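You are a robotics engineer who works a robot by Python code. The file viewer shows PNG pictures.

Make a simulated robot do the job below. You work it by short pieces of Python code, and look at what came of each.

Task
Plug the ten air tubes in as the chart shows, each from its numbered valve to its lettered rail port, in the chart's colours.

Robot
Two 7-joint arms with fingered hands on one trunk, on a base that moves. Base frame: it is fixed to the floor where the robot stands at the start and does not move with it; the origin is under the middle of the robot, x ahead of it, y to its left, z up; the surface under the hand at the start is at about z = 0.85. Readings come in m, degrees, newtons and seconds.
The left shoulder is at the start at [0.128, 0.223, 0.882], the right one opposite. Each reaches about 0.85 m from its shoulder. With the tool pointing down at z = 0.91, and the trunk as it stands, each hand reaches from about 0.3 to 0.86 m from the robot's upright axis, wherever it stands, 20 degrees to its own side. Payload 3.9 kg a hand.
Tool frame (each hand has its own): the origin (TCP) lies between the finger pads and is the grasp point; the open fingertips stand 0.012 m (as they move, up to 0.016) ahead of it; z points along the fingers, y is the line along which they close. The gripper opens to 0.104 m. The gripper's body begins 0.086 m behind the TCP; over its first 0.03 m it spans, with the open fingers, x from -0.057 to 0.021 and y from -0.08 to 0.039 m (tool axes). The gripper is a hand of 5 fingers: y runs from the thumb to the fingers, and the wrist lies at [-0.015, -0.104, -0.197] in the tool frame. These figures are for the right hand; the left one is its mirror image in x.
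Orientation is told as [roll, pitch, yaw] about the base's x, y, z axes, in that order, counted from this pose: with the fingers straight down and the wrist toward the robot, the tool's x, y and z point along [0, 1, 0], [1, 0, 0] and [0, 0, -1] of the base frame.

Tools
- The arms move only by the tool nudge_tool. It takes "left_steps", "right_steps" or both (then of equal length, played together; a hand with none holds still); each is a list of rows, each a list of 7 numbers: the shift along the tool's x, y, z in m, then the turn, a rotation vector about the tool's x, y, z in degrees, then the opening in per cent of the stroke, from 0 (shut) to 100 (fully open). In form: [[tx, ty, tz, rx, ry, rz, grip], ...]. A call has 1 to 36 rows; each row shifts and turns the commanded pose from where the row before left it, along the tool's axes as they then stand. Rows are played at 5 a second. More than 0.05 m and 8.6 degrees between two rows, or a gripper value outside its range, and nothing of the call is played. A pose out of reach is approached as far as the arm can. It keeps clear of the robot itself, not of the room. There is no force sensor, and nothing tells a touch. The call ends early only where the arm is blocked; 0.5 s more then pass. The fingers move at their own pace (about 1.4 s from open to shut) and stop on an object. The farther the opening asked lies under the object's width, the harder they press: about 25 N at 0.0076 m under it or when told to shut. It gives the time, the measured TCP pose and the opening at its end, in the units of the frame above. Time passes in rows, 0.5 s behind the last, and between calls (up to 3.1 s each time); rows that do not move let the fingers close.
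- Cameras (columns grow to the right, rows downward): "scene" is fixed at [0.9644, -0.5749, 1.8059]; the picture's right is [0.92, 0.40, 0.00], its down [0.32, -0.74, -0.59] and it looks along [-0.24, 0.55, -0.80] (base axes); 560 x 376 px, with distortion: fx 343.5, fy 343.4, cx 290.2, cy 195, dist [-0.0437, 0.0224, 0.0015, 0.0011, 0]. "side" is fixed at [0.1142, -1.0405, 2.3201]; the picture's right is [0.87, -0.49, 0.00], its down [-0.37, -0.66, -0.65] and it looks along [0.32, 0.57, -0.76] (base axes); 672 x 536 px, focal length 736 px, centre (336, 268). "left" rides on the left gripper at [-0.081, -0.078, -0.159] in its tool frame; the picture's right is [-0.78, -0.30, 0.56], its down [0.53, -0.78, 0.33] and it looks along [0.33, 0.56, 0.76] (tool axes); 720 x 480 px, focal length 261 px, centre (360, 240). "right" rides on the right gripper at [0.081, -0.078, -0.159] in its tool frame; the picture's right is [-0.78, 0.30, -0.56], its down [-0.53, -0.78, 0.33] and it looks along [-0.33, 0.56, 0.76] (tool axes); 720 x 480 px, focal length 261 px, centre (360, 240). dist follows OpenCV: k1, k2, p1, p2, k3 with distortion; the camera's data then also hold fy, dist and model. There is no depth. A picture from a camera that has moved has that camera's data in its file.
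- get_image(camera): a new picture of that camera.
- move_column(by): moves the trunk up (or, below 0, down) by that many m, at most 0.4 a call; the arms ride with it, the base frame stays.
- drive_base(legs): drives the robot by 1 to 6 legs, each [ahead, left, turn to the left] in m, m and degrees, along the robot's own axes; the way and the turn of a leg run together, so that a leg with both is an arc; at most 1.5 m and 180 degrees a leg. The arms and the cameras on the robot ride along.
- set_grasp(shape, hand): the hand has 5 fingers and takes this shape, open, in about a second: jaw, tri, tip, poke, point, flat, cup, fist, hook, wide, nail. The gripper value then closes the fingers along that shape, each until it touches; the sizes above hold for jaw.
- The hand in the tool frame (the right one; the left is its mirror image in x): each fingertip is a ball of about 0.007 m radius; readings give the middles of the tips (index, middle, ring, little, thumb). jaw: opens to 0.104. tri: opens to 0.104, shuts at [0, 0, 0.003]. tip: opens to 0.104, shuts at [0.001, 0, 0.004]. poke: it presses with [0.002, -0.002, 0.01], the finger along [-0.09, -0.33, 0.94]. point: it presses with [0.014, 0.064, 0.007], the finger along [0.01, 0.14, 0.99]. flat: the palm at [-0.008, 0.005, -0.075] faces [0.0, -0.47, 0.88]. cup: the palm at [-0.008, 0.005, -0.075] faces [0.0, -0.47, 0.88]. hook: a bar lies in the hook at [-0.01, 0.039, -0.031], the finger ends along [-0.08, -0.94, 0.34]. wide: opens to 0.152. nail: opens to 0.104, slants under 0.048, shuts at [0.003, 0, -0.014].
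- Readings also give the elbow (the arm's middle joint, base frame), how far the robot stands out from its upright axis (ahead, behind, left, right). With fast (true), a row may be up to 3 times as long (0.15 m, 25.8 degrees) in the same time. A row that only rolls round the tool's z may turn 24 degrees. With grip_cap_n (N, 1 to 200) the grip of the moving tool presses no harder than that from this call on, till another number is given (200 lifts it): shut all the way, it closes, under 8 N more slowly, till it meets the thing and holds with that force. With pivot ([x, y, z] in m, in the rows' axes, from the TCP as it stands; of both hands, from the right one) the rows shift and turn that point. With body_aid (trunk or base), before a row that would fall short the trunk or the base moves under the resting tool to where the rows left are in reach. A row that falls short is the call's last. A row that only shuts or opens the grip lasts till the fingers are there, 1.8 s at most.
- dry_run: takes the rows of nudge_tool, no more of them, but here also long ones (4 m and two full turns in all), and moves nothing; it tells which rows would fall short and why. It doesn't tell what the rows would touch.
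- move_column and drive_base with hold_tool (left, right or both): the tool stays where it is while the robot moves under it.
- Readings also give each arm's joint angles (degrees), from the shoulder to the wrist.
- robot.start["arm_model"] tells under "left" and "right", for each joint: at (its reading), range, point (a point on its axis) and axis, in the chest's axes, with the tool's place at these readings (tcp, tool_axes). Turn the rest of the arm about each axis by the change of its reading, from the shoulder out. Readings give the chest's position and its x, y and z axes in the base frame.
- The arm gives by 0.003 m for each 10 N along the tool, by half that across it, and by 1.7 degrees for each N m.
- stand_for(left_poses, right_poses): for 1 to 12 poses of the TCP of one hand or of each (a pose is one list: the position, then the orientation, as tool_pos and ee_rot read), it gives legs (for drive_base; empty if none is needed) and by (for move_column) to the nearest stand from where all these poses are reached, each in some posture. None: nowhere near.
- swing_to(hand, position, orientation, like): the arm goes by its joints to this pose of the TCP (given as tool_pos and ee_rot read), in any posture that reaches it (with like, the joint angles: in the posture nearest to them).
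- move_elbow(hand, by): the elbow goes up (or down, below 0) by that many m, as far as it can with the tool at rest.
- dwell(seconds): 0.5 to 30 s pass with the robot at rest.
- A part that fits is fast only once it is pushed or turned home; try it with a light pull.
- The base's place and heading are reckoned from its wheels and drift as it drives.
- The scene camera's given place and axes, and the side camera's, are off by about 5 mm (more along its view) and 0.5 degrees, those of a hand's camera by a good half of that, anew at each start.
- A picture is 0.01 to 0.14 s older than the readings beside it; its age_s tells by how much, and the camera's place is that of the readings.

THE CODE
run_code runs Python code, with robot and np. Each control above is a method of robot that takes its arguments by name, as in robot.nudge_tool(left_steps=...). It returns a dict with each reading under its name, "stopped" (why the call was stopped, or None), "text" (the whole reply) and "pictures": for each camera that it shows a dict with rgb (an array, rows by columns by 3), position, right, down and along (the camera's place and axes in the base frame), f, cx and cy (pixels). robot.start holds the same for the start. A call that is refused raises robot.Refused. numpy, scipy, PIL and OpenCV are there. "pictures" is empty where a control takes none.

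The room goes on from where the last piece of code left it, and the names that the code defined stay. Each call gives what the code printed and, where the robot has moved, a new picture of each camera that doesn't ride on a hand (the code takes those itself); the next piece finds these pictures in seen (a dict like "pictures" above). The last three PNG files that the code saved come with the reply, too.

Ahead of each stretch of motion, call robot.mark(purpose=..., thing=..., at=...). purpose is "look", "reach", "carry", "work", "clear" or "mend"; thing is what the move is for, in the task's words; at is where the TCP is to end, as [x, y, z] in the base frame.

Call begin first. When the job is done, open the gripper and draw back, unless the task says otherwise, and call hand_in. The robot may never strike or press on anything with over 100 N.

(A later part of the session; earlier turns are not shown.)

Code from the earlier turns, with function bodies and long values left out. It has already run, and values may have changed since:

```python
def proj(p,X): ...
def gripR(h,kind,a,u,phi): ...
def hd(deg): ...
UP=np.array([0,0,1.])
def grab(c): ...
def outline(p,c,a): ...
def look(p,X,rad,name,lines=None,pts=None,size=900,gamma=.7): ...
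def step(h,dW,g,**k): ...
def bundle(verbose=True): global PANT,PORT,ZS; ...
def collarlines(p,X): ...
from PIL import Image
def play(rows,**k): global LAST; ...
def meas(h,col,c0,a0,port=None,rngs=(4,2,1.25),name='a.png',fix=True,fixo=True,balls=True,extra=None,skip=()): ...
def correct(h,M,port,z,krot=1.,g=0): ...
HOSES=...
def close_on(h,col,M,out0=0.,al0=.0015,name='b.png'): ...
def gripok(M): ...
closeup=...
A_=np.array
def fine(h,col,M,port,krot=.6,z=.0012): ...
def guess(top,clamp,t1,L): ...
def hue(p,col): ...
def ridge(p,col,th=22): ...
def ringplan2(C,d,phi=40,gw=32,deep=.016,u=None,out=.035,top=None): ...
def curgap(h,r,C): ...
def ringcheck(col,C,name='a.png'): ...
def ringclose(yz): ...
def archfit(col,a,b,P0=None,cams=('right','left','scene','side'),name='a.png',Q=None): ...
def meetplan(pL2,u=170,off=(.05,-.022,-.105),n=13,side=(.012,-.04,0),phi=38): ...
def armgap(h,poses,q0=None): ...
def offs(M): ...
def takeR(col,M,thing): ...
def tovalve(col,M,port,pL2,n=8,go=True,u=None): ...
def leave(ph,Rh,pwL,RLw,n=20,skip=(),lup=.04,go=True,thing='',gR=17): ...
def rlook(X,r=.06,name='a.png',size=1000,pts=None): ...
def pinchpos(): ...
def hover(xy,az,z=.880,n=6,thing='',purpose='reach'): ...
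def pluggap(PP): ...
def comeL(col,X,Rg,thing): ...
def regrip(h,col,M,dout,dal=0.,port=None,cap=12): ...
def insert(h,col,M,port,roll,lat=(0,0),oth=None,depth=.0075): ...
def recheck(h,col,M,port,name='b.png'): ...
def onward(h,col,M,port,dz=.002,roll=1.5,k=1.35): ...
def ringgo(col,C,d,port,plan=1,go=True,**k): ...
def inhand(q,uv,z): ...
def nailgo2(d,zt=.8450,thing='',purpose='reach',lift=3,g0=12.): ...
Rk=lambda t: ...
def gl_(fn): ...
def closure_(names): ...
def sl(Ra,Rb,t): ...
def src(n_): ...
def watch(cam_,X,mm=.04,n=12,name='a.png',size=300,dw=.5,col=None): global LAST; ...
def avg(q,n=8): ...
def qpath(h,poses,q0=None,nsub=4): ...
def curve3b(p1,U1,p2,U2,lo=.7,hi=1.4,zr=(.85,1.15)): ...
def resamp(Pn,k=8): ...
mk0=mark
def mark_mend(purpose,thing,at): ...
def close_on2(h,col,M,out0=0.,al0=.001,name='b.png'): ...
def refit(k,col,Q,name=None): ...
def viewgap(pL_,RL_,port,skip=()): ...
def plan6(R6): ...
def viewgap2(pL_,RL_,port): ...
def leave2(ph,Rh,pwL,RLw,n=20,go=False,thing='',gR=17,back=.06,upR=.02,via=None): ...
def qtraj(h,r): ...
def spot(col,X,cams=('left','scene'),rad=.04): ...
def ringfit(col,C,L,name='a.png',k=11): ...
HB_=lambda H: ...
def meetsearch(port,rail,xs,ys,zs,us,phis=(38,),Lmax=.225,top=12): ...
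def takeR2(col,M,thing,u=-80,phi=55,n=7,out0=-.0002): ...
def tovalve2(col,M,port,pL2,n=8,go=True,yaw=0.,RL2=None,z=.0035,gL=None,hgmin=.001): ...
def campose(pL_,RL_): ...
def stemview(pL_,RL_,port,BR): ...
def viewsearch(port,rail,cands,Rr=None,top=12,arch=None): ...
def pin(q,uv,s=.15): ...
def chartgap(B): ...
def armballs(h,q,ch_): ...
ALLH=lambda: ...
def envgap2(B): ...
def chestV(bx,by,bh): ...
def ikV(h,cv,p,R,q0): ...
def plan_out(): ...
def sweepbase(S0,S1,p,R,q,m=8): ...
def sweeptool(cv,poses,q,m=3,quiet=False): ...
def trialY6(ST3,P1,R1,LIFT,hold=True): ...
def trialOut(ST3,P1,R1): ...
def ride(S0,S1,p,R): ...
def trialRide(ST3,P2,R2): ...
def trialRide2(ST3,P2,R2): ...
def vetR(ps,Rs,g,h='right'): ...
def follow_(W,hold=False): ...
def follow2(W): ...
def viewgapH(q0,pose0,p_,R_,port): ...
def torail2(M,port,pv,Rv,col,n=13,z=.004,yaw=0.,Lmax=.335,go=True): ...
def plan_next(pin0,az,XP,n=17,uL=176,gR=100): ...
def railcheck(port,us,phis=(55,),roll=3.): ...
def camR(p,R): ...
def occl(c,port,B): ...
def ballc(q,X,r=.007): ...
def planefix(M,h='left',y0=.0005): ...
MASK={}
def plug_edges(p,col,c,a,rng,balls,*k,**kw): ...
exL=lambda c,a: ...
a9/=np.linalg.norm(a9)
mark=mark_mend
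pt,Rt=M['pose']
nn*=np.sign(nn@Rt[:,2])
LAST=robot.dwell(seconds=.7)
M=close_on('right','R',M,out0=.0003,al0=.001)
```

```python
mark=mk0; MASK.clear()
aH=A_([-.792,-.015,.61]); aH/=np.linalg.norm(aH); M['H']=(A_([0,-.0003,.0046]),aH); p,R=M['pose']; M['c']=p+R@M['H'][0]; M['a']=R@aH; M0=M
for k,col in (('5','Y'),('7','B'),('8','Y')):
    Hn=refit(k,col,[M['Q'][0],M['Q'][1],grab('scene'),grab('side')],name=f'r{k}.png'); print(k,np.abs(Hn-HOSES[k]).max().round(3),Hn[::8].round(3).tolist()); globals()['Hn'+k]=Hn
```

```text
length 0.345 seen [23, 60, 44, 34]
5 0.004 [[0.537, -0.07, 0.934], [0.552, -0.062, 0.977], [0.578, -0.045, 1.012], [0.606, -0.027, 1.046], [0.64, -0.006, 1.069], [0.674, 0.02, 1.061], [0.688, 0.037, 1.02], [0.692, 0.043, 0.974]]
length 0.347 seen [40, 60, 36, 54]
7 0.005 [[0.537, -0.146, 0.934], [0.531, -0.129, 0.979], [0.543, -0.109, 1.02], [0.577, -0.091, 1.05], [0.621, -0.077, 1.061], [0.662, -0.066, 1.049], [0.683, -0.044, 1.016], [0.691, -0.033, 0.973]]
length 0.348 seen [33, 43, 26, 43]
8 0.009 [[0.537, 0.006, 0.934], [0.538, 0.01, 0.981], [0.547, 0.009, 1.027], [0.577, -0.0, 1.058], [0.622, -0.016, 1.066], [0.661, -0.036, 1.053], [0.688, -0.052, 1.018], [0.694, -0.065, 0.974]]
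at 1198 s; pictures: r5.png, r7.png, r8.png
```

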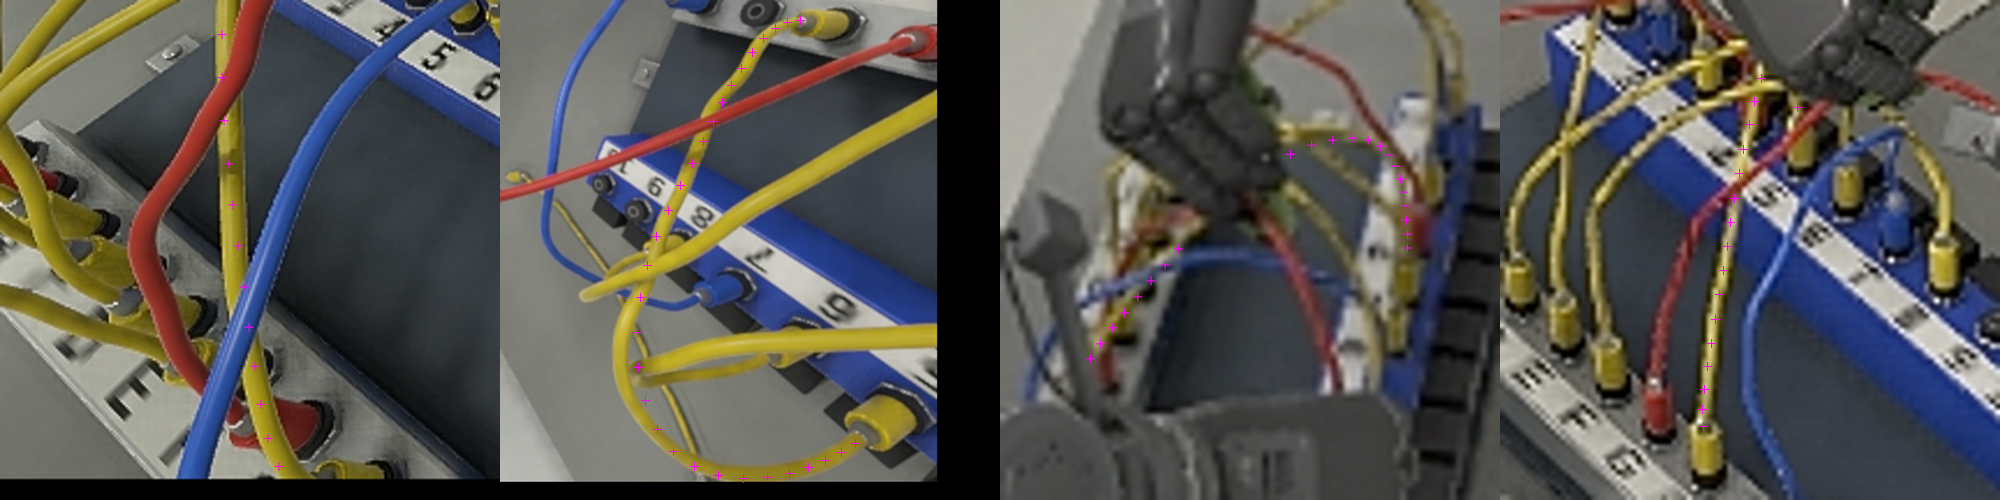

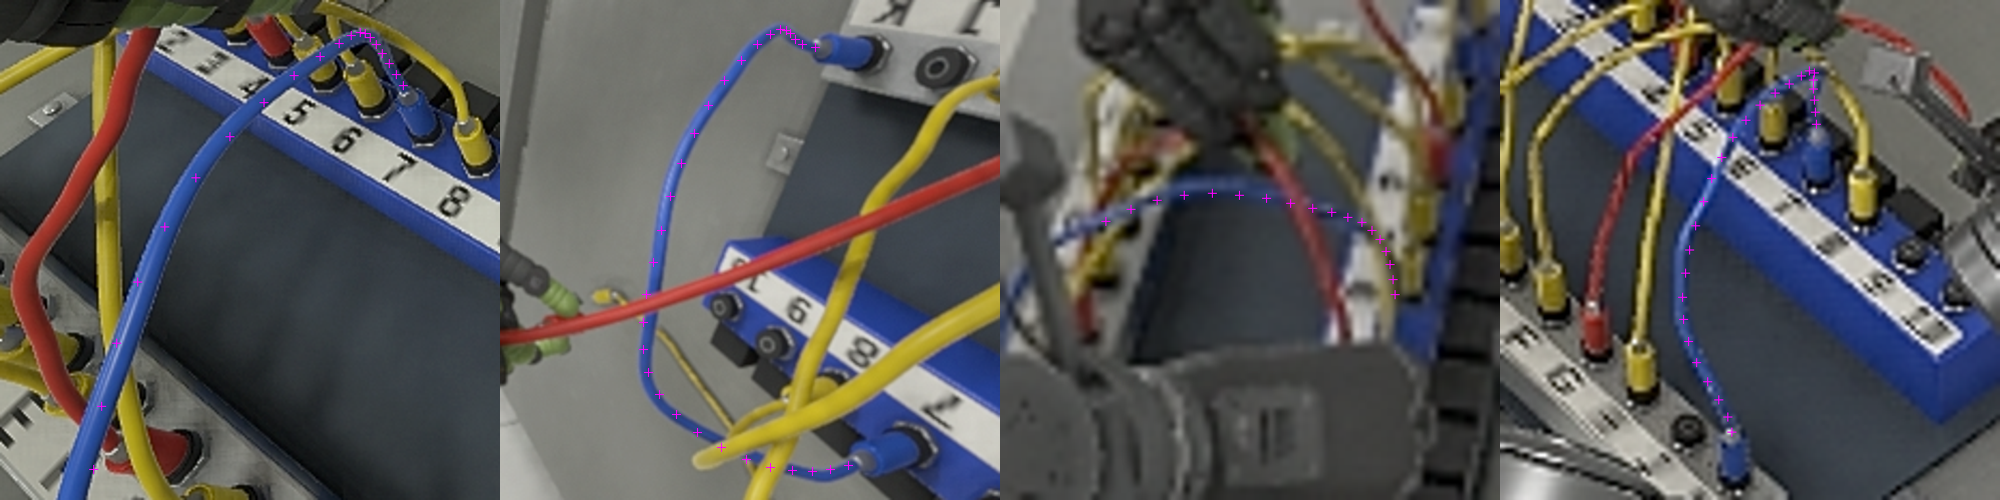

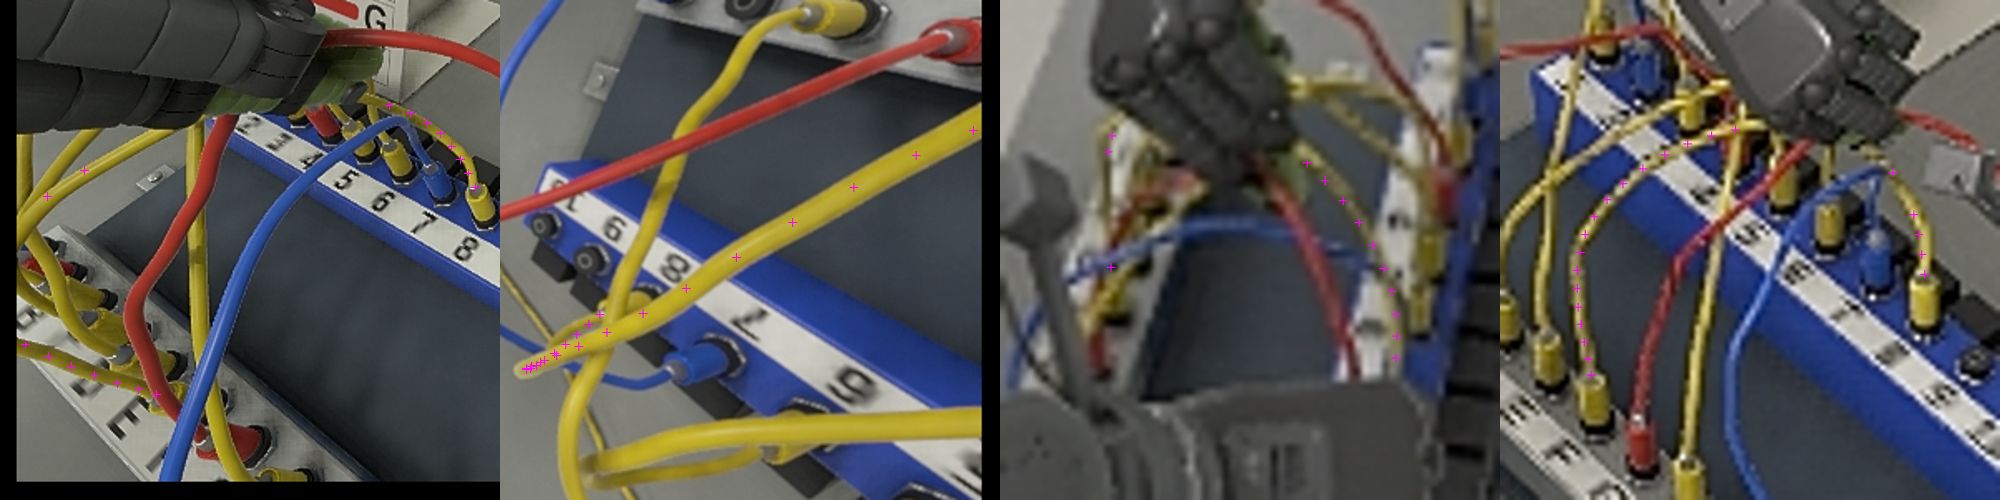

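```python
HOSES['5'],HOSES['7'],HOSES['8']=Hn5,Hn7,Hn8
arch9=resamp(A_([[.537,-.032,.934],[.538,-.03,.975],[.548,-.033,1.015],[.573,-.044,1.05],[.612,-.062,1.07],[.65,-.08,1.066],[.677,-.097,1.042],[.689,-.106,1.005],[.692,-.108,.975]]),60)[0]
HOSES['9']=arch9[:40]
cands=[(A_([x,y,z]),u,38) for x in np.arange(.60,.651,.01) for y in np.arange(-.11,-.049,.01) for z in (1.125,1.135) for u in (145,152,158,165,172)]
out=viewsearch('9','G',cands,top=0,arch=arch9)
out.sort(key=lambda o:-o[2]+40*np.linalg.norm(A_(o[5])-[.62,-.075,1.128])+abs(o[6]-158)*.1)
for o in out[:20]: print(*o,viewgap2(A_(o[5]),gripR('left','rev',-UP,hd(o[6]),38),'9'))
del HOSES['9']
```

```text
6.6 4.6 19 0.046 0.049 [0.63, -0.11, 1.125] 152 38 0.353 {'7': 19, '8': 23, '9': 20}
6.8 4.8 17 0.053 0.067 [0.64, -0.09, 1.135] 158 38 0.366 {'5': 18, '7': 17, '8': 19, '9': 18}
6.5 4.6 17 0.046 0.055 [0.65, -0.1, 1.125] 158 38 0.349 {'7': 17, '8': 21, '9': 19}
6.9 4.9 17 0.053 0.064 [0.62, -0.1, 1.135] 152 38 0.369 {'5': 17, '7': 19, '8': 21, '9': 19}
6.9 5.0 17 0.053 0.061 [0.63, -0.1, 1.135] 152 38 0.365 {'5': 19, '7': 17, '8': 21, '9': 22}
7.0 5.0 18 0.057 0.059 [0.61, -0.11, 1.135] 145 38 0.366 {'5': 18, '7': 18, '8': 24}
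6.6 4.7 17 0.047 0.048 [0.64, -0.11, 1.125] 152 38 0.348 {'7': 17, '8': 23, '9': 23}
6.9 4.8 16 0.053 0.067 [0.61, -0.1, 1.135] 152 38 0.374 {'5': 16, '7': 20, '8': 22, '9': 16}
7.4 5.5 17 0.047 0.053 [0.63, -0.11, 1.125] 145 38 0.349 {'5': 17, '7': 17, '8': 22}
6.8 4.7 15 0.052 0.068 [0.63, -0.09, 1.135] 158 38 0.371 {'5': 17, '7': 18, '8': 19, '9': 15}
7.0 4.9 17 0.058 0.062 [0.6, -0.11, 1.135] 145 38 0.371 {'5': 17, '7': 20, '9': 21}
6.6 4.6 16 0.046 0.052 [0.62, -0.11, 1.125] 152 38 0.357 {'5': 23, '7': 21, '8': 24, '9': 16}
6.3 4.4 16 0.056 0.052 [0.63, -0.11, 1.135] 152 38 0.36 {'7': 16, '8': 23, '9': 17}
7.3 5.4 16 0.047 0.057 [0.65, -0.1, 1.125] 152 38 0.348 {'5': 17, '7': 16, '8': 20}
6.5 4.5 15 0.044 0.055 [0.64, -0.1, 1.125] 158 38 0.354 {'5': 24, '7': 19, '8': 22, '9': 15}
7.1 5.2 15 0.046 0.065 [0.65, -0.09, 1.125] 158 38 0.353 {'5': 15, '7': 18, '8': 19, '9': 23}
6.8 4.9 15 0.056 0.067 [0.65, -0.09, 1.135] 158 38 0.361 {'5': 20, '7': 15, '8': 19, '9': 21}
7.0 5.1 16 0.056 0.057 [0.62, -0.11, 1.135] 145 38 0.362 {'5': 20, '7': 16, '8': 23}
7.3 5.3 15 0.045 0.058 [0.64, -0.1, 1.125] 152 38 0.352 {'5': 15, '7': 18, '8': 20}
6.9 5.1 15 0.054 0.06 [0.64, -0.1, 1.135] 152 38 0.36 {'5': 20, '7': 15, '8': 20, '9': 24}
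at 1198 s; pictures: none, as the robot has not moved
```

```python
pLv=A_([.635,-.093,1.135]); RLv=gripR('left','rev',-UP,hd(156),38)
pe,Re,_=correct('right',M0,'9',.0035,krot=1.); print(pe.round(4),Re.round(2))
M=tovalve2('R',M0,'9',pLv,n=11,gL=24.,RL2=RLv,go=True)
closeup(M,'9'); print(LAST['right_joint angles'])
```

```text
[ 0.6928 -0.1116  0.9561] [[-0.1   0.99 -0.1 ]
 [ 0.6   0.14  0.78]
 [ 0.79  0.02 -0.61]]
11 rows; hands gap 0.05 at 5 env {'right': (0.022, 10), 'left': (0.143, 1)}
  right margin 22.0 joint 4 jump 3.0 min|q6| 27.0 err 0.0002 end [21, 57, -41, 108, 31, -27, 92] row max 0.015 2.8
  left margin 31.0 joint 2 jump 1.0 min|q6| 56.0 err 0.0001 end [87, 10, -81, 76, 119, -59, -98] row max 0.006 0.3
  hoses {'right': (0.029, 9, '8'), 'left': (0.038, 0, '7')}
hands gap at home 0.065 env 0.004 view {'5': 17, '7': 17, '8': 20}
fit [ 0.6928 -0.107   0.9557] [ 0.056  0.074 -0.996] [[42, 0, 17], [39, 6, 10]] [[-0.2, None, -0.08], [-0.14, 0.09, -0.01]]
right in hand: c [2.6 0.6 3.7] a [-0.75   0.047  0.66 ] phi 48.6 | outward 1.8 along -1.9
tip - port [2.1 3.  6. ] tilt 5.3 cams [(9, [1.0, -1.0, 0.6]), (6, [-1.0, -1.0, -0.7])] open 0.0096
[20.3, 56.8, -40.4, 108.3, 32.2, -27.0, 90.6]
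at 1201 s; pictures: scene, side, a.png, b.png
```

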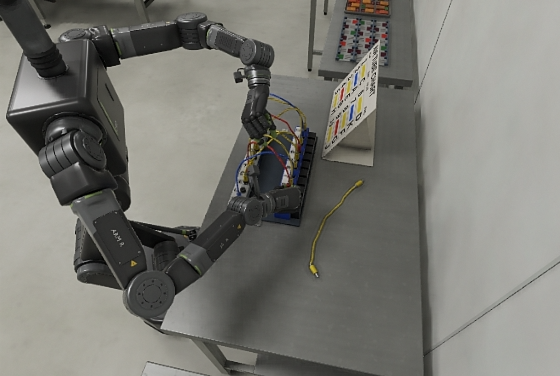

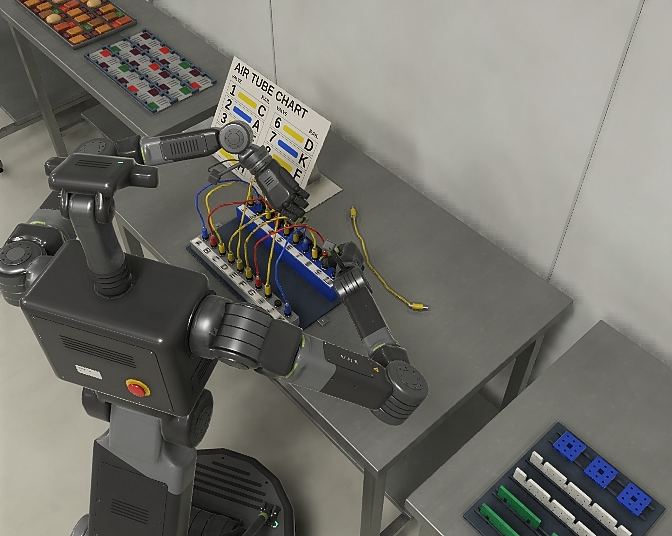

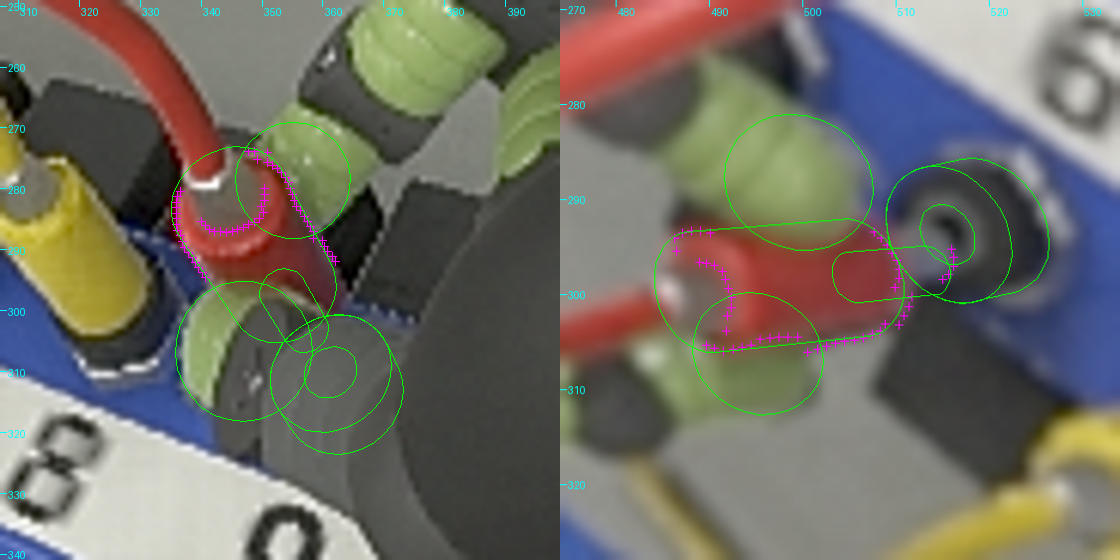

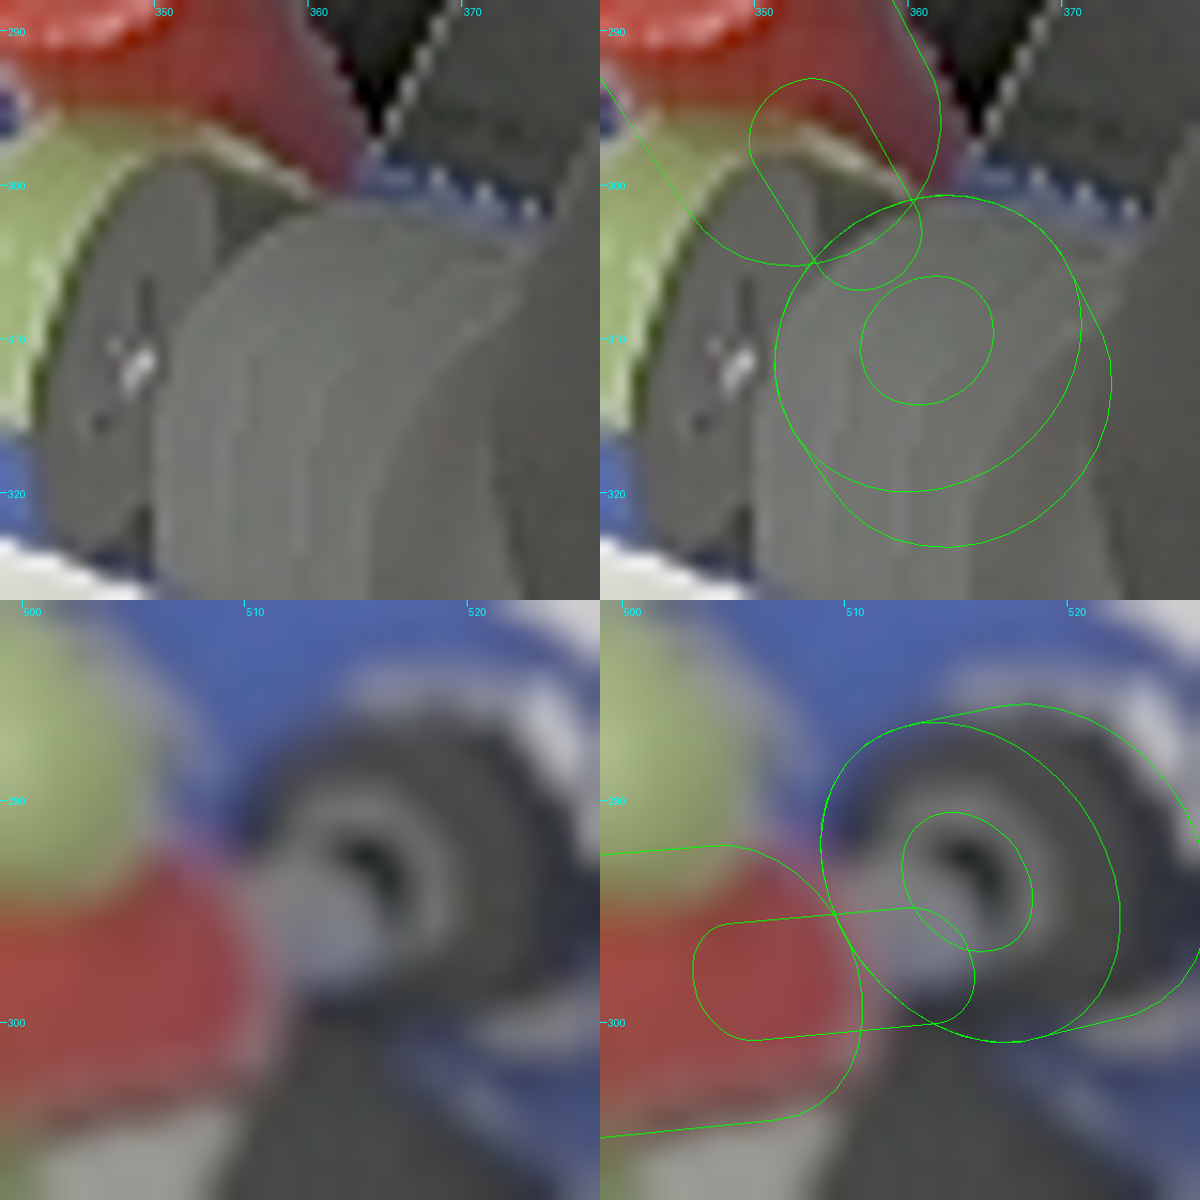

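```python
qL=M['Q'][1]
M=meas('right','R',M['c']-UP*.001,A_([.01,.02,-1]),port='9',rngs=(3,2,1.25),extra=pin(qL,(513.7,295.5))); closeup(M,'9')
```

```text
fit [ 0.6922 -0.1074  0.9553] [-0.     0.047 -0.999] [[41, 0, 18], [39, 16, 10]] [[-0.1, None, -0.11], [-0.21, 0.08, -0.14]]
right in hand: c [ 2.1 -0.1  3.7] a [-0.762 -0.013  0.647] phi 49.6 | outward 1.4 along -1.6
tip - port [0.1 1.9 5.5] tilt 2.7 cams [(9, [1.0, -1.0, 0.6]), (6, [-1.0, -1.0, -0.7])] open 0.0096
at 1201 s; pictures: a.png, b.png
```

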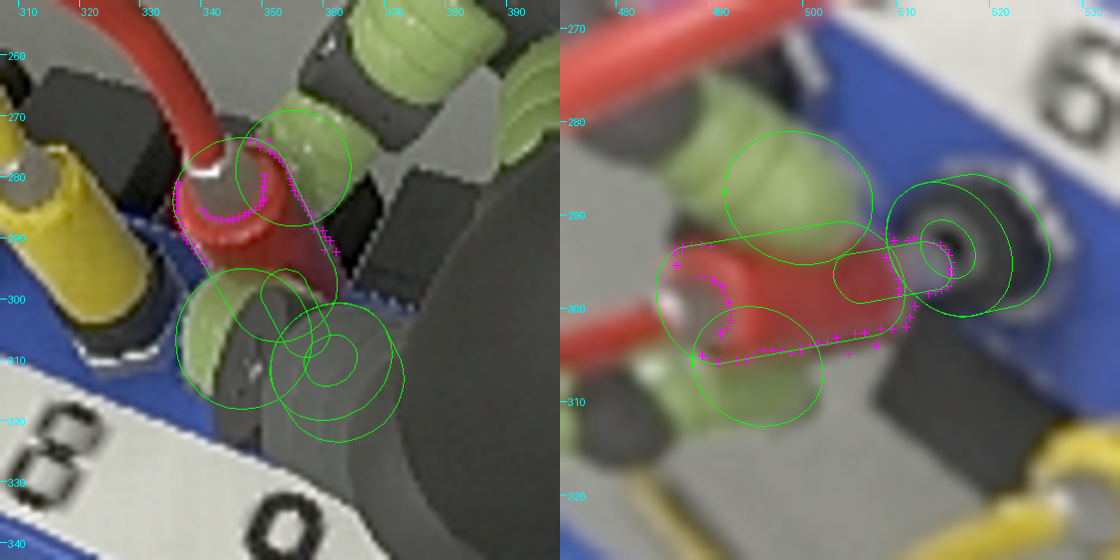

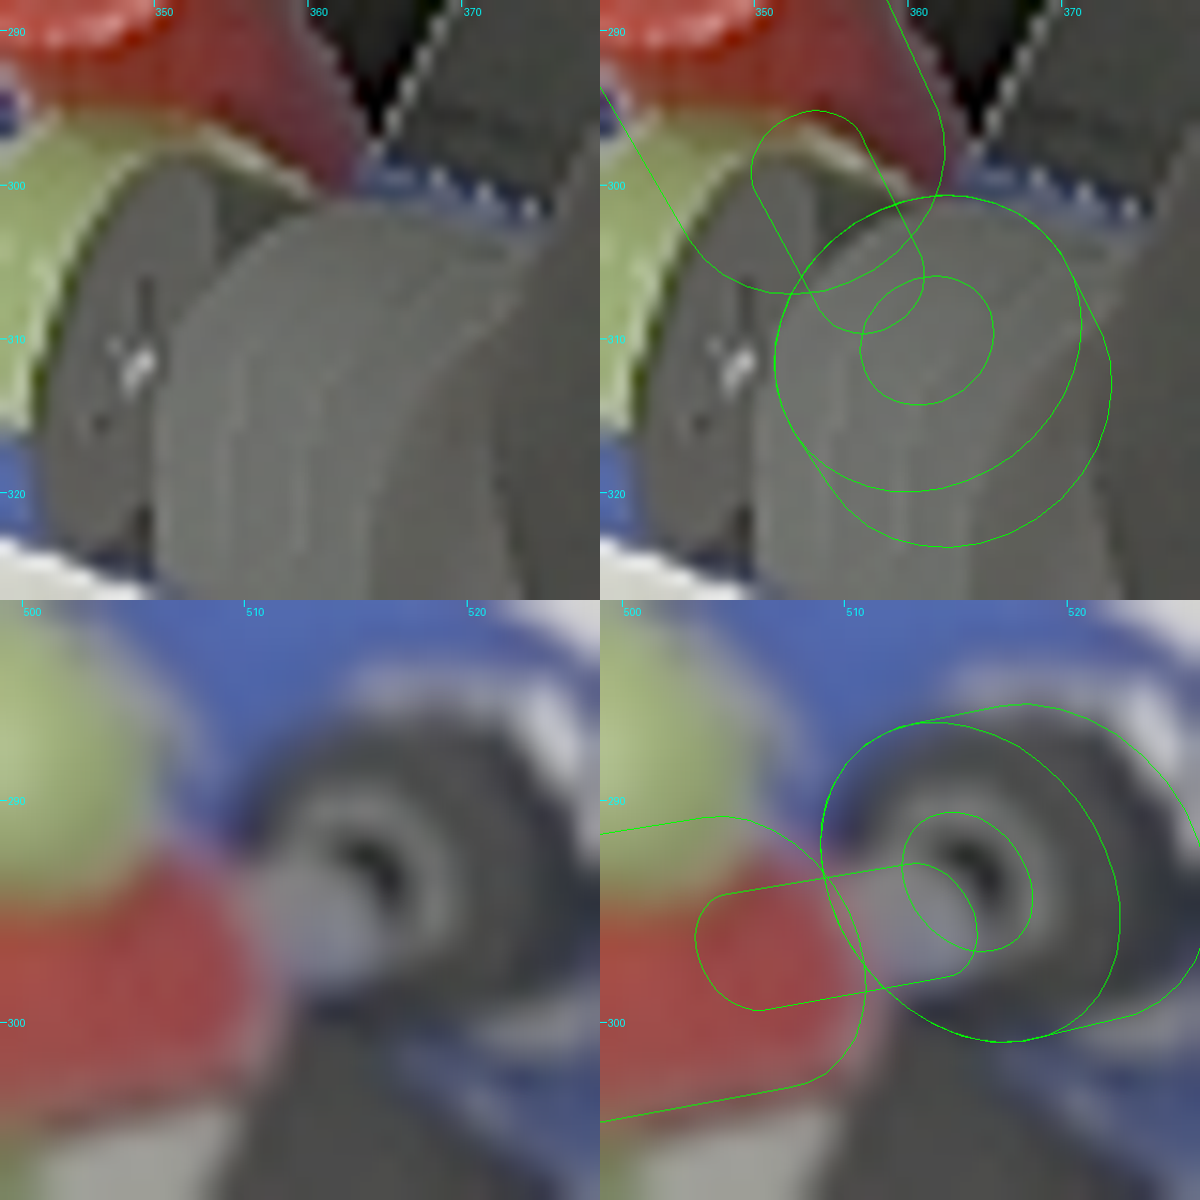

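```python
M=fine('right','R',M,'9',z=.0018); closeup(M,'9'); print(offs(M), np.array(LAST['right_fingertips'])[[0,4]].tolist())
```

```text
fit [ 0.6939 -0.1073  0.952 ] [ 0.037  0.029 -0.999] [[41, 0, 18], [39, 5, 10]] [[-0.07, None, -0.03], [-0.02, 0.19, 0.19]]
right in hand: c [3.  1.2 3.6] a [-0.758  0.032  0.652] phi 49.3 | outward 2.0 along -2.2
tip - port [2.8 1.5 2.2] tilt 2.7 cams [(9, [0.6, -0.1, -0.0]), (6, [-1.0, -1.0, -0.6])] open 0.0084
(np.float64(0.001986656824406479), np.float64(-0.0022266476732977795), np.float64(0.0011784792689826095)) [[0.0012, 0.0109, 0.0035], [0.0011, -0.0116, 0.0017]]
at 1202 s; pictures: scene, side, a.png, b.png
```

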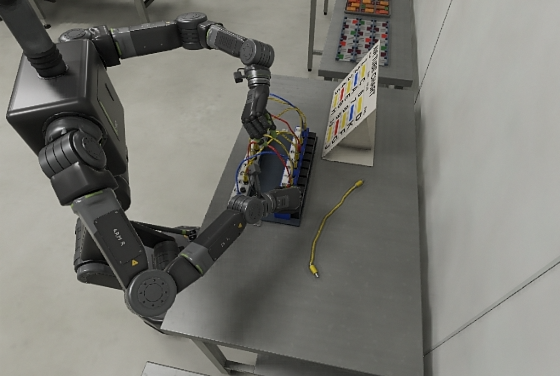

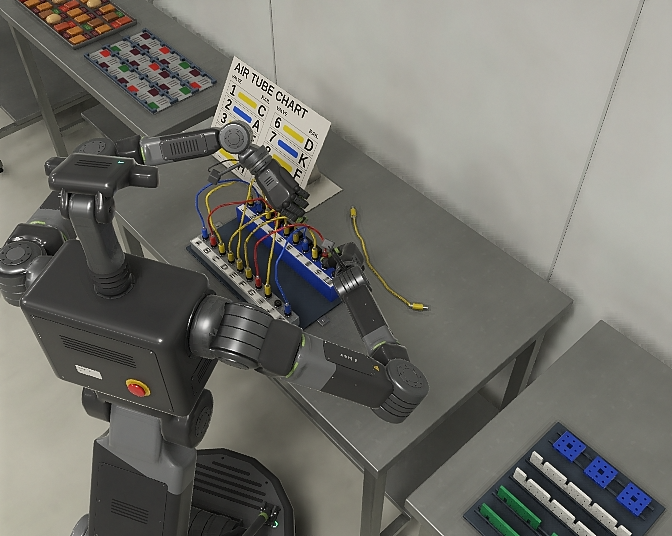

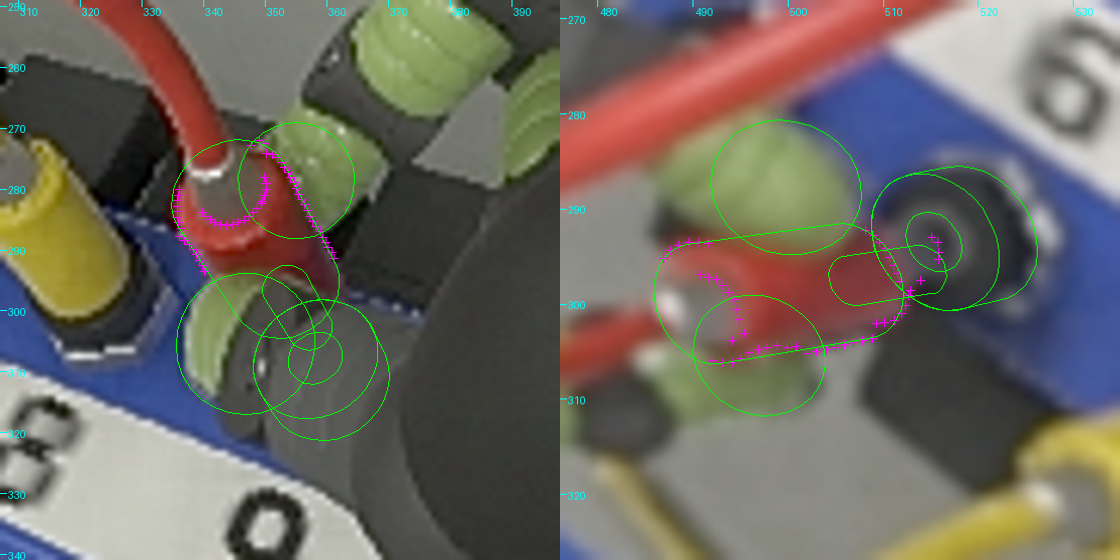

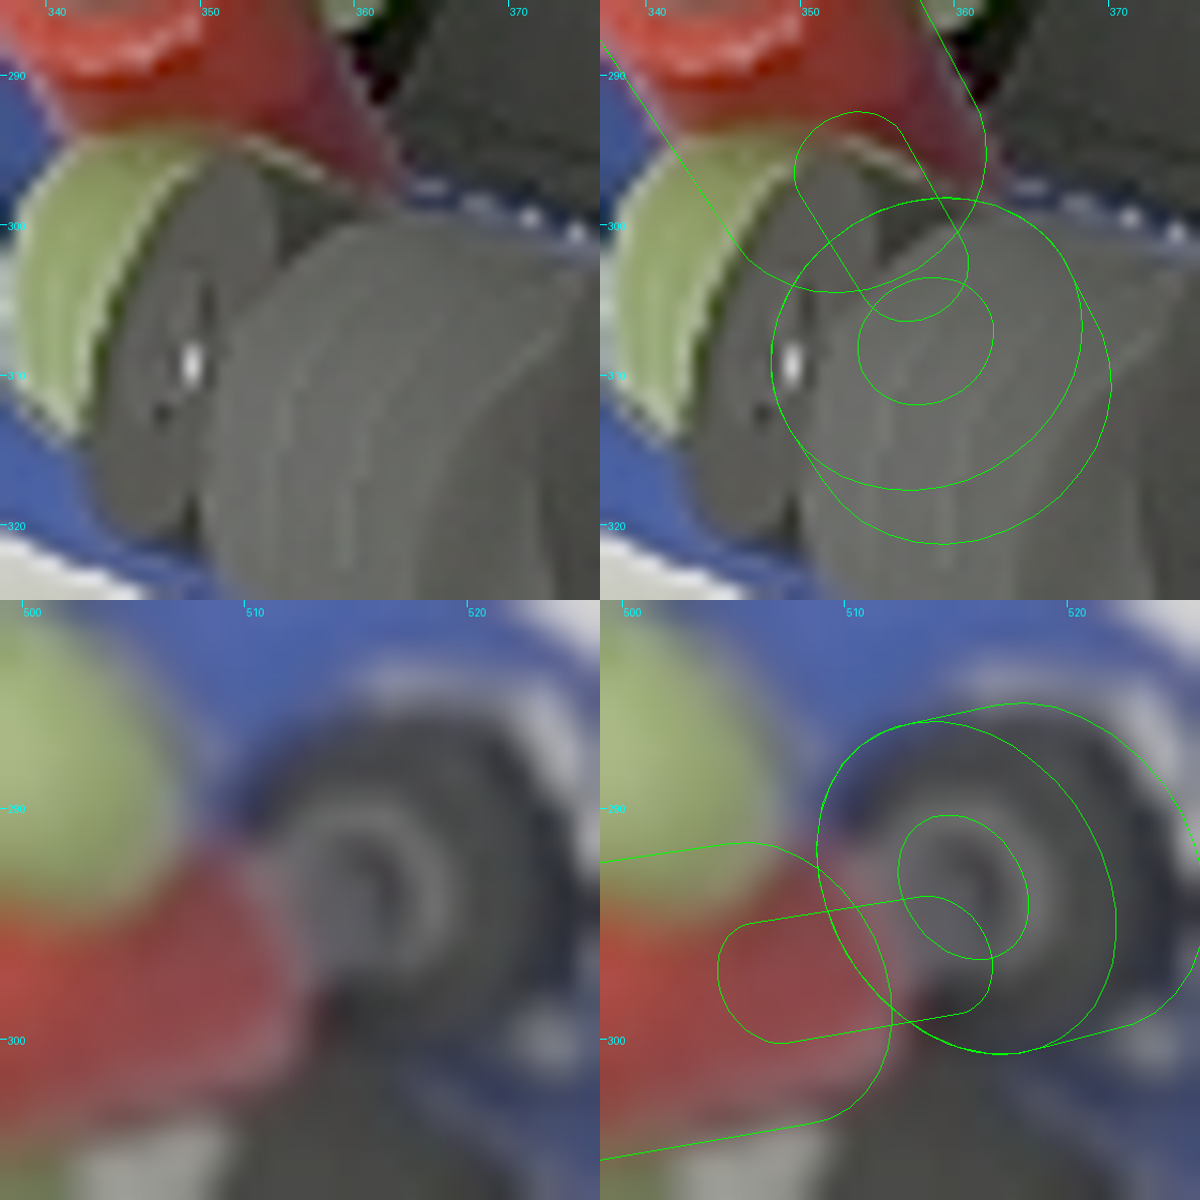

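```python
qL=M['Q'][1]; qa=avg(qL,16)
M=meas('right','R',M['c'],A_([-.01,.02,-1]),port='9',rngs=(3,2,1.25),extra=pin(qL,(513.8,294.6)))
def contrast(q,lo,hi):
    q=dict(q); q['rgb']=np.clip((q['rgb'].astype(float)-lo)*255/(hi-lo),0,255).astype(np.uint8); return q
qc=contrast(qa,40,140)
i1=look(qc,PORT['9']+UP*.003,11,None,size=900); i2=look(qc,PORT['9']+UP*.003,11,None,size=900,lines=outline(qL,M['c'],M['a'])+collarlines(qL,PORT['9']))
W_=Image.new('RGB',(1800,900)); [W_.paste(i.resize((900,900)),(900*j,0)) for j,i in enumerate((i1,i2))]; W_.save('b.png')
```

```text
fit [ 0.6935 -0.1078  0.9517] [ 0.003 -0.015 -1.   ] [[40, 0, 16], [39, 12, 10]] [[-0.05, None, -0.03], [-0.08, -0.09, 0.03]]
right in hand: c [2.5 0.7 3.5] a [-0.783 -0.008  0.622] phi 51.5 | outward 1.5 along -2.1
tip - port [ 1.5 -0.1  1.8] tilt 0.9 cams [(9, [0.6, -0.1, -0.0]), (6, [-1.0, -1.0, -0.6])] open 0.0084
at 1202 s; pictures: a.png, b.png
```

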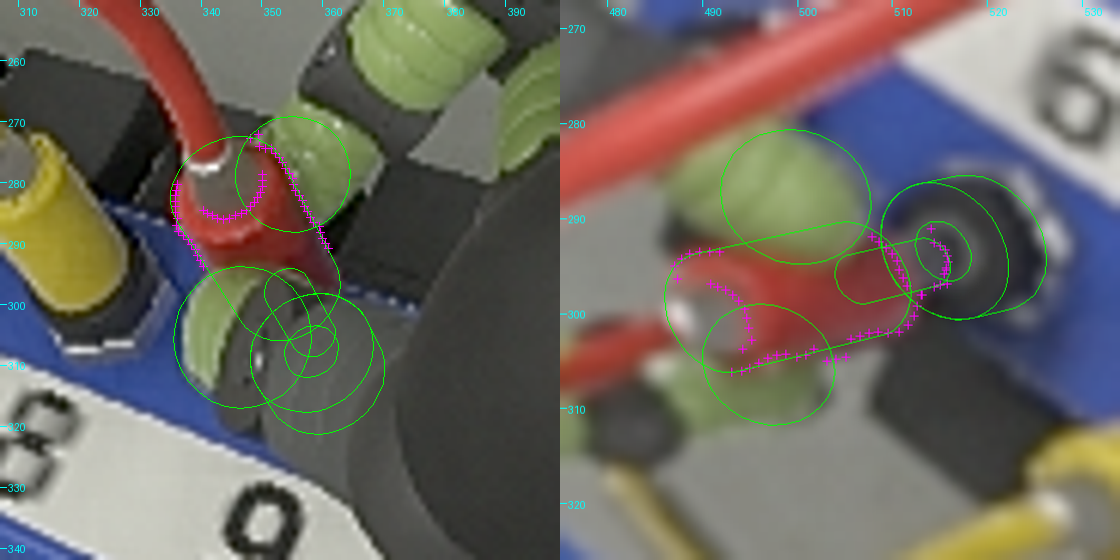

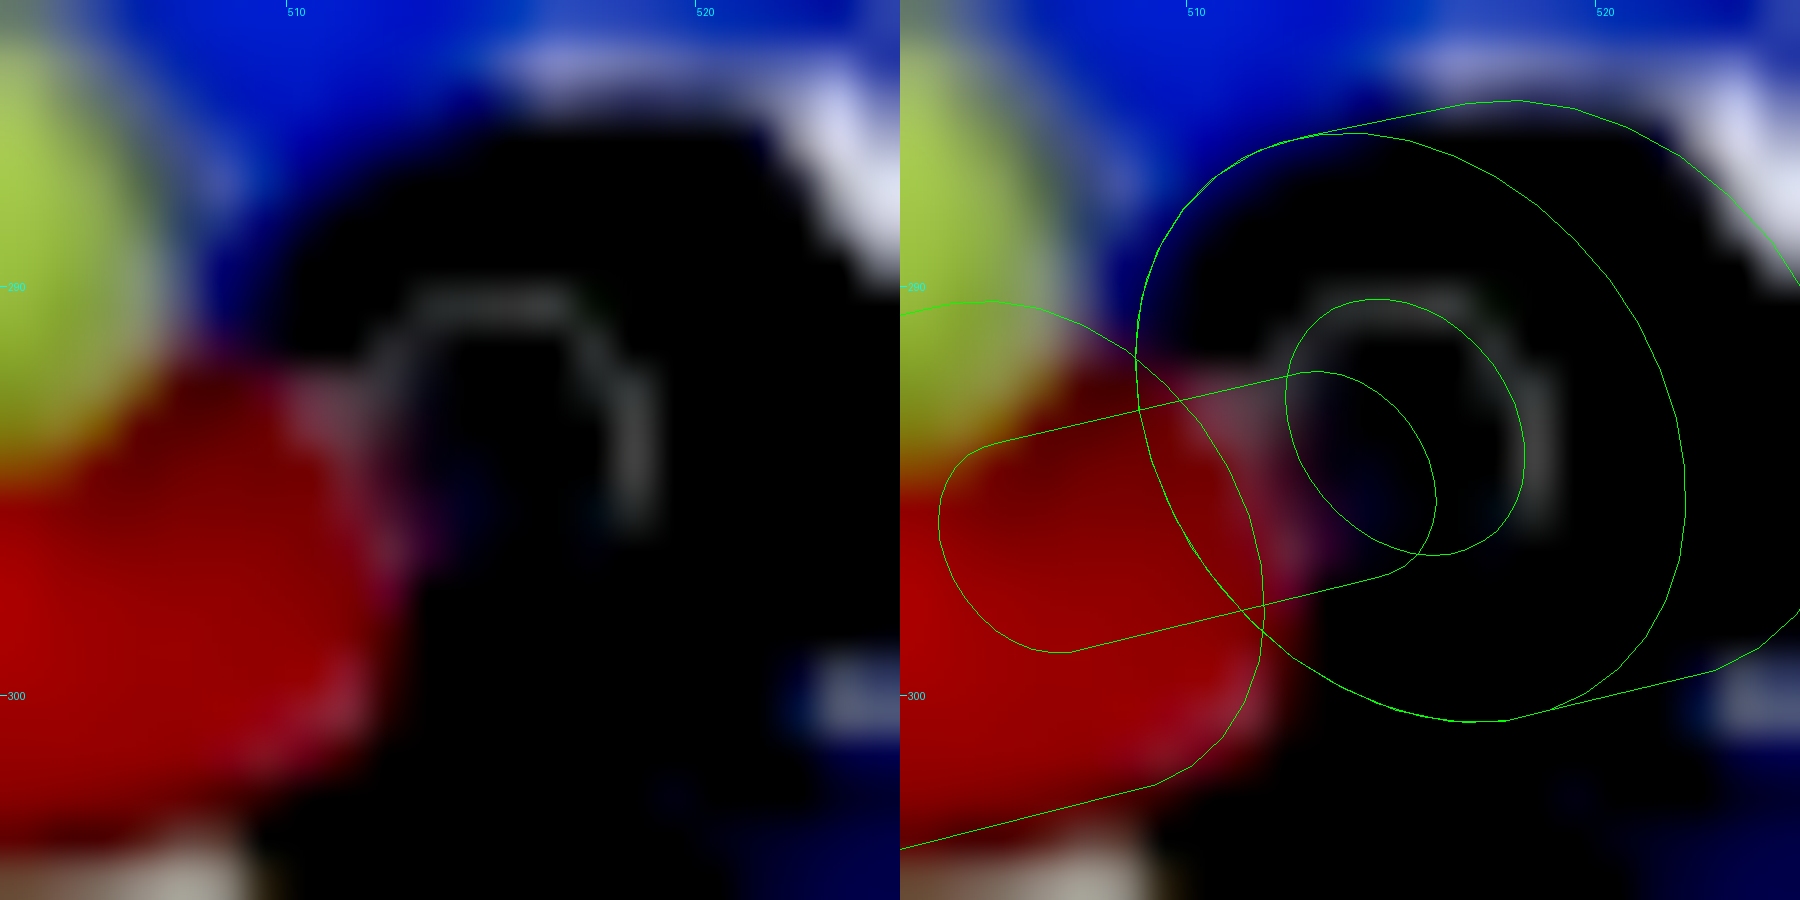

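```python
qc=contrast(qa,8,62)
i1=look(qc,PORT['9']+UP*.003,11,None,size=900); i2=look(qc,PORT['9']+UP*.003,11,None,size=900,lines=outline(qL,M['c'],M['a'])+collarlines(qL,PORT['9']))
W_=Image.new('RGB',(1800,900)); [W_.paste(i.resize((900,900)),(900*j,0)) for j,i in enumerate((i1,i2))]; W_.save('b2.png')
print(qa['rgb'][288:300,509:521].mean(2).round().astype(int))
print(proj(qL,PORT['9']+np.array([[0,0,0],[.001,0,0],[0,.001,0],[0,0,.001]])).round(2))
```

```text
[[46 30 25 24 24 25 24 25 26 28 29 25]
 [34 23 21 26 33 36 37 36 29 25 27 26]
 [33 20 23 37 47 49 50 52 41 28 24 26]
 [38 35 38 47 43 35 32 40 49 40 27 26]
 [47 55 54 50 42 33 25 26 45 51 35 26]
 [46 58 57 47 41 39 35 24 37 54 38 25]
 [43 50 54 46 40 40 37 26 37 54 38 25]
 [42 47 54 49 44 42 38 31 41 47 33 24]
 [44 45 51 54 45 39 36 35 40 34 25 25]
 [45 46 50 50 34 23 23 25 27 23 22 24]
 [46 48 49 40 21 14 15 18 20 21 24 22]
 [49 54 57 37 17 14 15 18 20 22 22 23]]
[[515.32 293.43]
 [514.99 294.1 ]
 [516.04 293.95]
 [514.74 293.56]]
at 1202 s; pictures: b2.png
```

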